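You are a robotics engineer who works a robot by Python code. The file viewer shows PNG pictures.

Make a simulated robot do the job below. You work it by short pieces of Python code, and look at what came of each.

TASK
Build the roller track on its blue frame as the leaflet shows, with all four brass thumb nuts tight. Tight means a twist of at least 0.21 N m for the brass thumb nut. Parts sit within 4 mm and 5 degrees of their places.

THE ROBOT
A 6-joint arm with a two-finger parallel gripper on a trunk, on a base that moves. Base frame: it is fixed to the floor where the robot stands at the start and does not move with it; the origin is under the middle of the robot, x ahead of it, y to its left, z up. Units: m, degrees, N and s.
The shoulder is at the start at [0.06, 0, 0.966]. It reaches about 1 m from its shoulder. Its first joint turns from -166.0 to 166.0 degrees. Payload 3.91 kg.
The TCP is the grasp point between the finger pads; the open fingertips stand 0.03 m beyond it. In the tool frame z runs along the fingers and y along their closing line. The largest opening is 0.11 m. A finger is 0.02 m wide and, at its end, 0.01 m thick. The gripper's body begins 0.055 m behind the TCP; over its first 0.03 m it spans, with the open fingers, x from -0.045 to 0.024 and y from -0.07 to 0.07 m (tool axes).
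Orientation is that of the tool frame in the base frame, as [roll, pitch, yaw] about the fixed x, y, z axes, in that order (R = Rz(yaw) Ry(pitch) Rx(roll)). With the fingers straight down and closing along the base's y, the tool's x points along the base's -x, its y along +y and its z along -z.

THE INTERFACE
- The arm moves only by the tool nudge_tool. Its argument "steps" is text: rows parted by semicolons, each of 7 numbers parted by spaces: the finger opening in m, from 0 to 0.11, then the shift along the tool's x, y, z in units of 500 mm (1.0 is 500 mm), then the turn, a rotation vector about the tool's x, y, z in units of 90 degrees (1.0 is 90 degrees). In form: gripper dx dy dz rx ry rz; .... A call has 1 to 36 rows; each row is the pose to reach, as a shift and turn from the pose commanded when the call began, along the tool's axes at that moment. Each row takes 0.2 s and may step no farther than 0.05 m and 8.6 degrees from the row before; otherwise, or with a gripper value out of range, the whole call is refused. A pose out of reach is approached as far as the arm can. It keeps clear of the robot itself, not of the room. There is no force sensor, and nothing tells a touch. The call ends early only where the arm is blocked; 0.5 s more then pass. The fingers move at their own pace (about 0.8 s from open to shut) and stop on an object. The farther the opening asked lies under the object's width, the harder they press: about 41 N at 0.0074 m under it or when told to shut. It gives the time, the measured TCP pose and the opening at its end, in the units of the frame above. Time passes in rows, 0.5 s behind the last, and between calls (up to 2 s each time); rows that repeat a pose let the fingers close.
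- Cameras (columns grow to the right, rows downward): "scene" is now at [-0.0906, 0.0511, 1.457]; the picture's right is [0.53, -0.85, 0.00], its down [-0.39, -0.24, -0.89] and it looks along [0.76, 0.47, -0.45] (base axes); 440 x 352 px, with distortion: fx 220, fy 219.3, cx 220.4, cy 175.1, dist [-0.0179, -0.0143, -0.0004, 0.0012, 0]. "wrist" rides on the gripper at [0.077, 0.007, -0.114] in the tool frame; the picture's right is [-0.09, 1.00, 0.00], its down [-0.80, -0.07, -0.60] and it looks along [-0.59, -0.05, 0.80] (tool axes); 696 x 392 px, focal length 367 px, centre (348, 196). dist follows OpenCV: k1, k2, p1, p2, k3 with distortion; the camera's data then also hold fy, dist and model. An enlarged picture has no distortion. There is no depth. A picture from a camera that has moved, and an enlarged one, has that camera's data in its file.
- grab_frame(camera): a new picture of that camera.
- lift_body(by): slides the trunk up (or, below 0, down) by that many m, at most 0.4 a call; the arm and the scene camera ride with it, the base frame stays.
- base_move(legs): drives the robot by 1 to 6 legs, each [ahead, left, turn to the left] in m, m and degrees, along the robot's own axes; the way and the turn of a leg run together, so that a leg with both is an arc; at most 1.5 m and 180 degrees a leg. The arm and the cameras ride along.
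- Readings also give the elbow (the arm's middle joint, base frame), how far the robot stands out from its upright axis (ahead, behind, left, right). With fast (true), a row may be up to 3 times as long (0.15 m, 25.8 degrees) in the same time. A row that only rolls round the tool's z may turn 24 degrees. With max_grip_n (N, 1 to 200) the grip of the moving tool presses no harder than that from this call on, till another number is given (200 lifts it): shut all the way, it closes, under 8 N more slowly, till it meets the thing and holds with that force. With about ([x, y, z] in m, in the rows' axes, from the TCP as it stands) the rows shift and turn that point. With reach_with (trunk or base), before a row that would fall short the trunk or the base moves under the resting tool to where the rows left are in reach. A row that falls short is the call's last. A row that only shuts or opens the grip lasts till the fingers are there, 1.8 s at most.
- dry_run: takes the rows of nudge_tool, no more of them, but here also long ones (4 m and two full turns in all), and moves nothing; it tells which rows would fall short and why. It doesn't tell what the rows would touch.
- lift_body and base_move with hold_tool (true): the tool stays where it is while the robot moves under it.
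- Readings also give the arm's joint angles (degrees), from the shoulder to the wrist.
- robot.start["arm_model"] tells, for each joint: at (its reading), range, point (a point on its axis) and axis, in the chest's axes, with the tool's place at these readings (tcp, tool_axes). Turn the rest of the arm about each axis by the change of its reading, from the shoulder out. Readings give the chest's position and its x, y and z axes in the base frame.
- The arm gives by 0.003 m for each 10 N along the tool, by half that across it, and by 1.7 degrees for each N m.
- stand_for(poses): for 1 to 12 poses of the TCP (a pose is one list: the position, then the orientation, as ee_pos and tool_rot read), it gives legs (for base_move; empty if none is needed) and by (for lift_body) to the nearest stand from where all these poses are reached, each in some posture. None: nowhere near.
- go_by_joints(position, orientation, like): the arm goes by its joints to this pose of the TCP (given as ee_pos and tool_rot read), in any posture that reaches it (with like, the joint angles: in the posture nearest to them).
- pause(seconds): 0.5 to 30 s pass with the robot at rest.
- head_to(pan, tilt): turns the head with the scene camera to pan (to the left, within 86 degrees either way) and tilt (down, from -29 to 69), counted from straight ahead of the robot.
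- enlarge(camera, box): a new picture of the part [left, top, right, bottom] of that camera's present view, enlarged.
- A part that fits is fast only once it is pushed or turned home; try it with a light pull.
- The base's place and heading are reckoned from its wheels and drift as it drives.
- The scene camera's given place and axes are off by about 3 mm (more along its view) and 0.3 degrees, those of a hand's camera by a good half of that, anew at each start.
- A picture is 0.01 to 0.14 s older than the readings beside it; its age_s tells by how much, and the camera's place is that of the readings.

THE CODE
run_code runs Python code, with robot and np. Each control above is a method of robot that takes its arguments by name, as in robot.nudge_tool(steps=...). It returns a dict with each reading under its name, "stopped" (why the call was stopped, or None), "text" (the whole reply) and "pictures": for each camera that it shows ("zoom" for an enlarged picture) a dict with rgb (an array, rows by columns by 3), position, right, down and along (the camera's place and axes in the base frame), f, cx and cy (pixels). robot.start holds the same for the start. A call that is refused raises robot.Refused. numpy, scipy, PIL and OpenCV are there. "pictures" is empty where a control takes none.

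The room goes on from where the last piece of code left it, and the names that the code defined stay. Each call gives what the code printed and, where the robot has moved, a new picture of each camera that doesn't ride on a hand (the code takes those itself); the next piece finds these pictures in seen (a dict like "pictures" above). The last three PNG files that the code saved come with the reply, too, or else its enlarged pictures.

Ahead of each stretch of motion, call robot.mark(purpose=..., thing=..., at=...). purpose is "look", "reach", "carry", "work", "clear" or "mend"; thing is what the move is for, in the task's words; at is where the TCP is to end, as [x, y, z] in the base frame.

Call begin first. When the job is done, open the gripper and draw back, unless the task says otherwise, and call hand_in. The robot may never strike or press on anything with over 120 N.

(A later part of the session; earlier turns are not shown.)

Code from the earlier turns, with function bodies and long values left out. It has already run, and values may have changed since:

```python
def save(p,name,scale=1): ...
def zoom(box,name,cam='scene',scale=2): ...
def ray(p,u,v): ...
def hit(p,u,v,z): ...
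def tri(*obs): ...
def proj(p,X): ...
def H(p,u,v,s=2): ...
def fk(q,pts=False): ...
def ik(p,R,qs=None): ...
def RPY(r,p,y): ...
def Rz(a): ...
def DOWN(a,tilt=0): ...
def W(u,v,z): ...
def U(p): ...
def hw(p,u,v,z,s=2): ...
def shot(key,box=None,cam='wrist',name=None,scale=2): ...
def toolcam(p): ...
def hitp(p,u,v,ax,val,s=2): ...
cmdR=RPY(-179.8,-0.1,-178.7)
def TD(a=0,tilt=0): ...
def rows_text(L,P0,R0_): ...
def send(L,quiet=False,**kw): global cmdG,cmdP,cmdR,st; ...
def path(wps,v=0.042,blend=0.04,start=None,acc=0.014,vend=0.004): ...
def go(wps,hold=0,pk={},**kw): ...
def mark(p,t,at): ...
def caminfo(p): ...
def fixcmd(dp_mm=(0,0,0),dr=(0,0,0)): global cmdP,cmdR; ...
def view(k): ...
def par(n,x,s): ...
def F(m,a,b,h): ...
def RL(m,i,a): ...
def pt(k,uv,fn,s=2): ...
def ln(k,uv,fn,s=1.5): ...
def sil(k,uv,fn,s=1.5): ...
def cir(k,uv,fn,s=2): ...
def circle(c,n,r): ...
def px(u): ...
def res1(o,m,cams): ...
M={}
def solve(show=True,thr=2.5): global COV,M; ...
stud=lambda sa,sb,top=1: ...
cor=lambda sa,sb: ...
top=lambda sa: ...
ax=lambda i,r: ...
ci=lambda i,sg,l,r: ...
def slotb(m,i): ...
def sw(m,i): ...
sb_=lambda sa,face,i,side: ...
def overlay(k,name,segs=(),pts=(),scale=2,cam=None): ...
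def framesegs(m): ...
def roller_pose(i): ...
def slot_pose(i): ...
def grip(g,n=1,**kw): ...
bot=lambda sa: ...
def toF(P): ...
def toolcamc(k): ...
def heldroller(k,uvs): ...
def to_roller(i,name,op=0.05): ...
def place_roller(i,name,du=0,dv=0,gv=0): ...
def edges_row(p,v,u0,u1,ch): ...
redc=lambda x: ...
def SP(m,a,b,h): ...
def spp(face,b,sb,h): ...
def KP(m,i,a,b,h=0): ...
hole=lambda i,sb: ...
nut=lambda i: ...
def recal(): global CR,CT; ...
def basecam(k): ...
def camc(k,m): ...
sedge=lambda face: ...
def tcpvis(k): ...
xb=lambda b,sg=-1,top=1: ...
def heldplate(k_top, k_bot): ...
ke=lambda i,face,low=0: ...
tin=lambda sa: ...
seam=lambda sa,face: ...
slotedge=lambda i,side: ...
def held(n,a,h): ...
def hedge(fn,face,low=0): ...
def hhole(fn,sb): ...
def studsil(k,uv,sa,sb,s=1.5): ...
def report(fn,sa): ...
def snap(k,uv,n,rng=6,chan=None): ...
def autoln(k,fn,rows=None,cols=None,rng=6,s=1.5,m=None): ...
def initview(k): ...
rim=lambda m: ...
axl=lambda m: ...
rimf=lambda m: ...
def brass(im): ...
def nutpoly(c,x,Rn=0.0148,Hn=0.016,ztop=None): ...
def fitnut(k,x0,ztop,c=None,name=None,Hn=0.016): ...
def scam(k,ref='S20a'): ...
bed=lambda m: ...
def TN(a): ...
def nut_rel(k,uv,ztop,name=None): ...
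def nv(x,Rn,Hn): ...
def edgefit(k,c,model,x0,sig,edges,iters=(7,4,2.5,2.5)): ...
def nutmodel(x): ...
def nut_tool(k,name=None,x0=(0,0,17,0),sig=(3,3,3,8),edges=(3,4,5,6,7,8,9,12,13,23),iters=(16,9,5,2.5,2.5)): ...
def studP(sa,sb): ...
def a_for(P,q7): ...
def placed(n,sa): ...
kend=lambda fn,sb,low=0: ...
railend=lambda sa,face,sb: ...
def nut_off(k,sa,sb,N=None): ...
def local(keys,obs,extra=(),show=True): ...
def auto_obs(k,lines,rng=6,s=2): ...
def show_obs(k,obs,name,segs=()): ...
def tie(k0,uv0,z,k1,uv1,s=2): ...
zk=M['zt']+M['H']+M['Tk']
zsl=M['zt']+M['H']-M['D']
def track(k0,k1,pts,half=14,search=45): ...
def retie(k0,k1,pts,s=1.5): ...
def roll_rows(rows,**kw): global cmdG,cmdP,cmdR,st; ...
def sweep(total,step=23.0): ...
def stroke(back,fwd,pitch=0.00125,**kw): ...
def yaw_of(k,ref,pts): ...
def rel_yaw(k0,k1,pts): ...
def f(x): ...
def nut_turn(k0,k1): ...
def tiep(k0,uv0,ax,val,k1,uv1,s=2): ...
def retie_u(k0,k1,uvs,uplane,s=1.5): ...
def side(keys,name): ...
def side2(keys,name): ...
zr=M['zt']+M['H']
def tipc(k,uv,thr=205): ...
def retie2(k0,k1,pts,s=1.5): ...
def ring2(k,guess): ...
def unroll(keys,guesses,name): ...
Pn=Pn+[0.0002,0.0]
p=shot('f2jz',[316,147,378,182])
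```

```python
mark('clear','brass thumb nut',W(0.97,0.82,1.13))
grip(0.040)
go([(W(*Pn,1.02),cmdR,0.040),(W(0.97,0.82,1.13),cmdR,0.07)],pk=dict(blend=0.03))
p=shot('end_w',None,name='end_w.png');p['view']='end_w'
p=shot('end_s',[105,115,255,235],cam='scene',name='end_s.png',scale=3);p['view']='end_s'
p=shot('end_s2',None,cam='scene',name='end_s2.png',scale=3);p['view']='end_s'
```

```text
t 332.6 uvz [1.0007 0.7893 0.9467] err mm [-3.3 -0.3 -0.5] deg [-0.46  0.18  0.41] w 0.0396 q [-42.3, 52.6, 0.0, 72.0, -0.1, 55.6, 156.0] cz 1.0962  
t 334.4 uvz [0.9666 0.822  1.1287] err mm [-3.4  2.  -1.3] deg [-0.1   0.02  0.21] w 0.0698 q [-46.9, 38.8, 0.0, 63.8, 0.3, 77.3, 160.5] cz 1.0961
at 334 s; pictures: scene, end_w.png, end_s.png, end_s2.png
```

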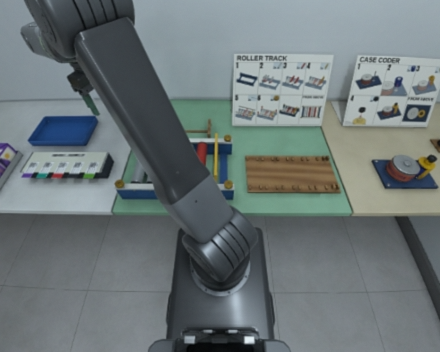

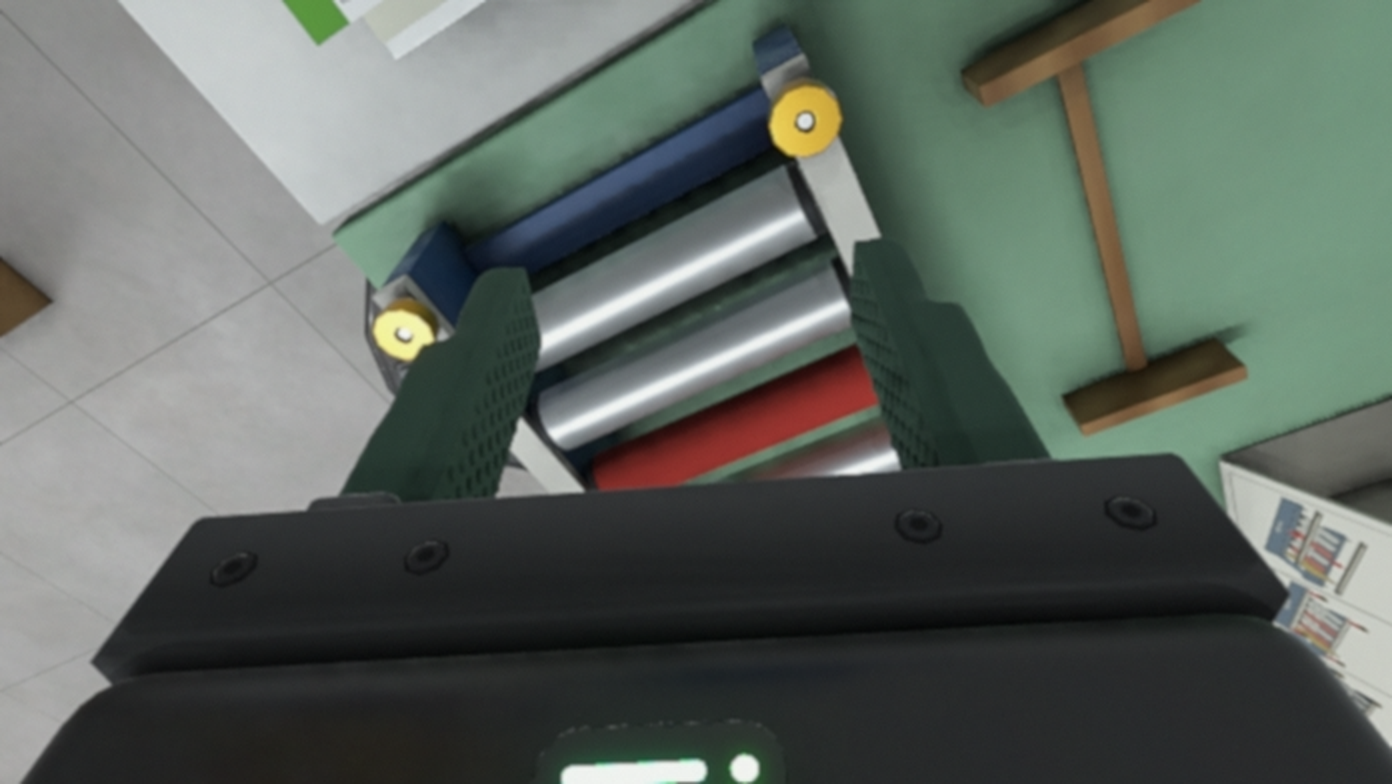

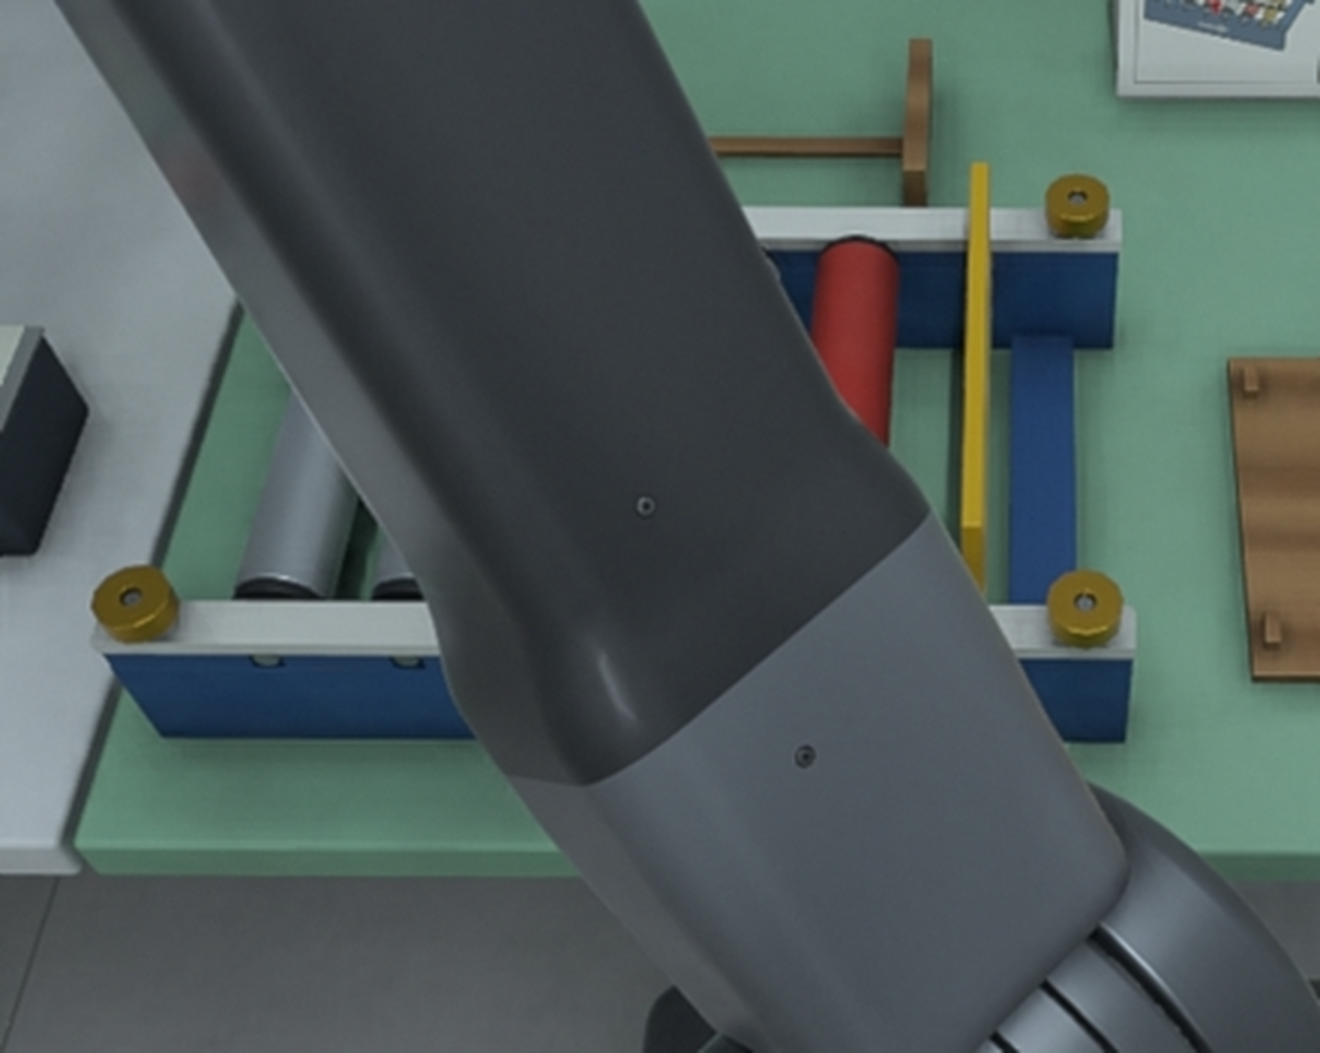

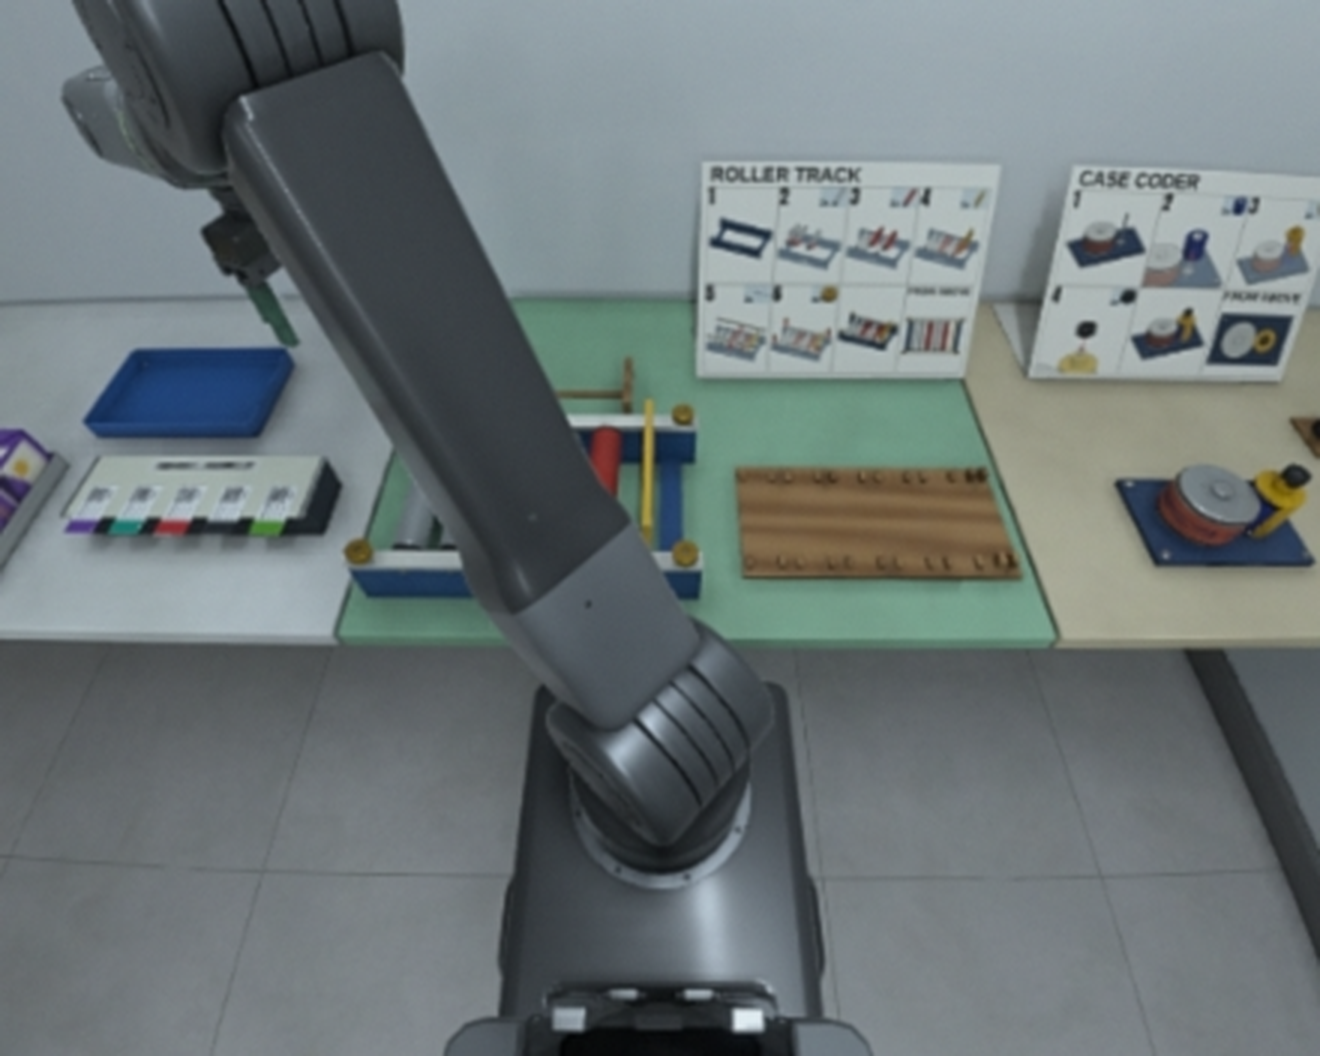

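```python
p=shot('end_l',[272,90,330,128],cam='scene',name='end_l.png',scale=3);p['view']='end_s'
segs=[]
for sa in(-1,1):
    segs.append([F(M,sa*M['A']+da*M['Wk']/2,db*M['Lk'],M['H']+M['Tk']) for da,db in[(-1,-1),(-1,1),(1,1),(1,-1),(-1,-1)]])
overlay('end_s','end_o.png',segs,[studP(a,b)+[0,0,0.002] for a in(-1,1) for b in(-1,1)],scale=3)
```

```text
at 334 s; pictures: end_l.png, end_o.png
```

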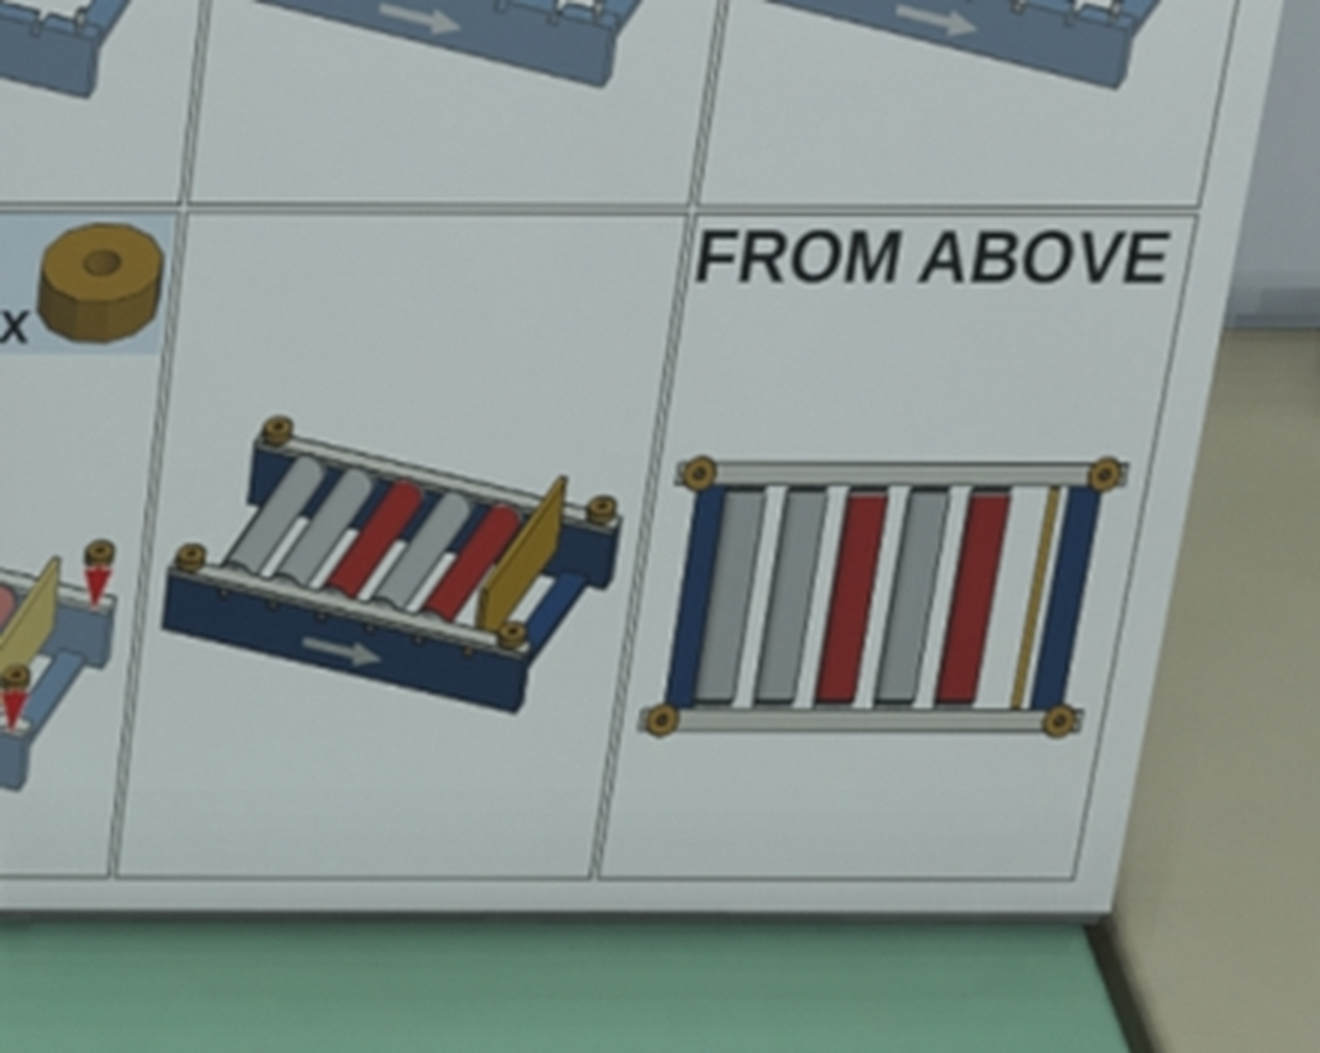

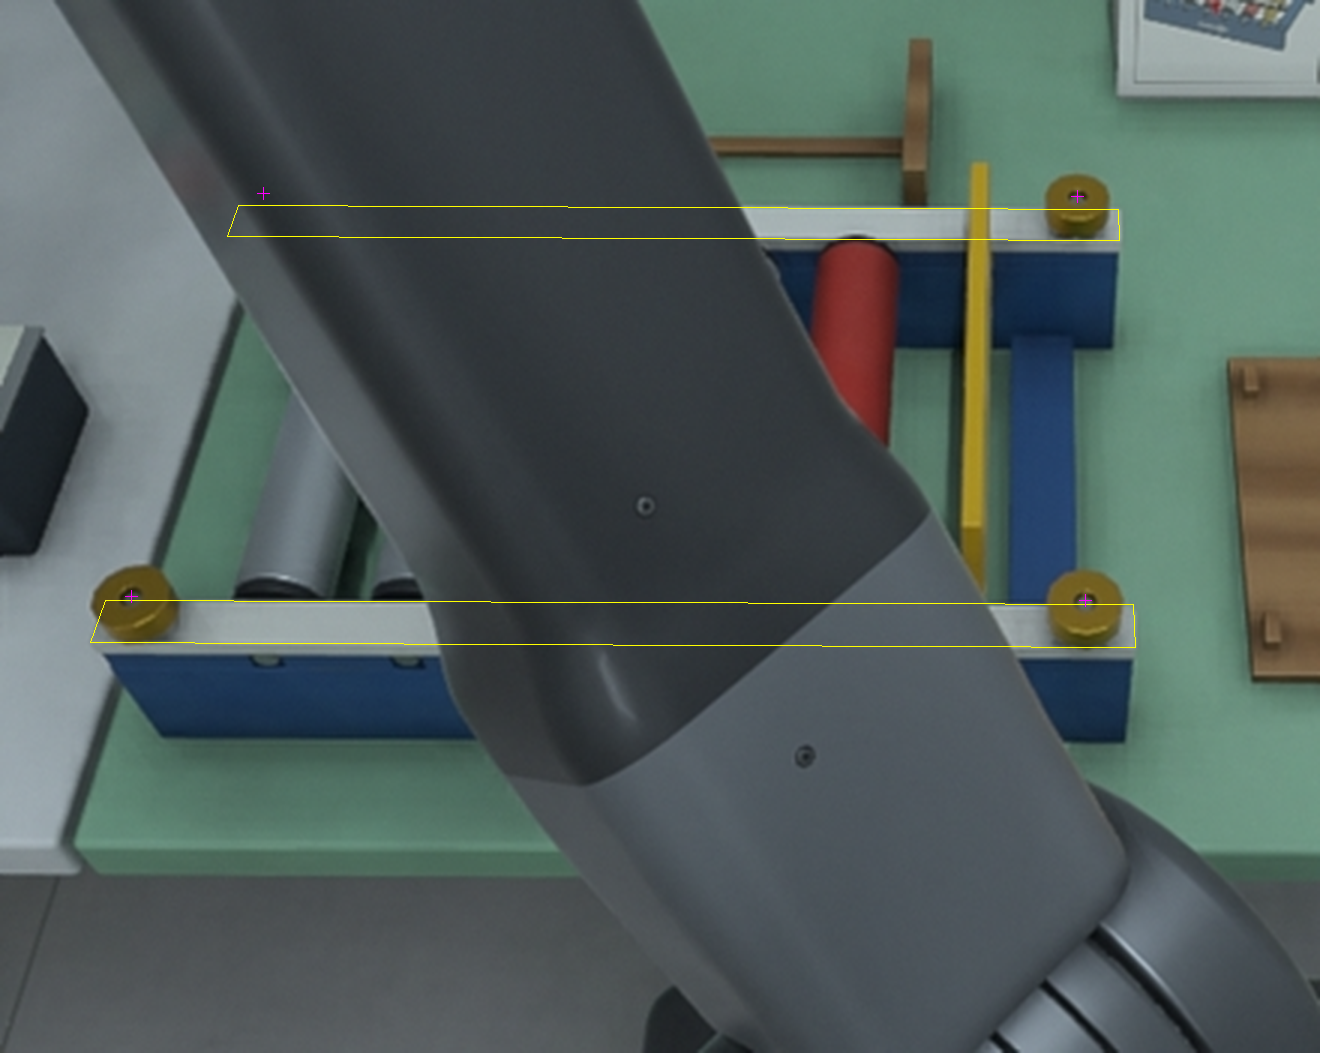

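Request:
hand_in()

```text
Handed in.
```

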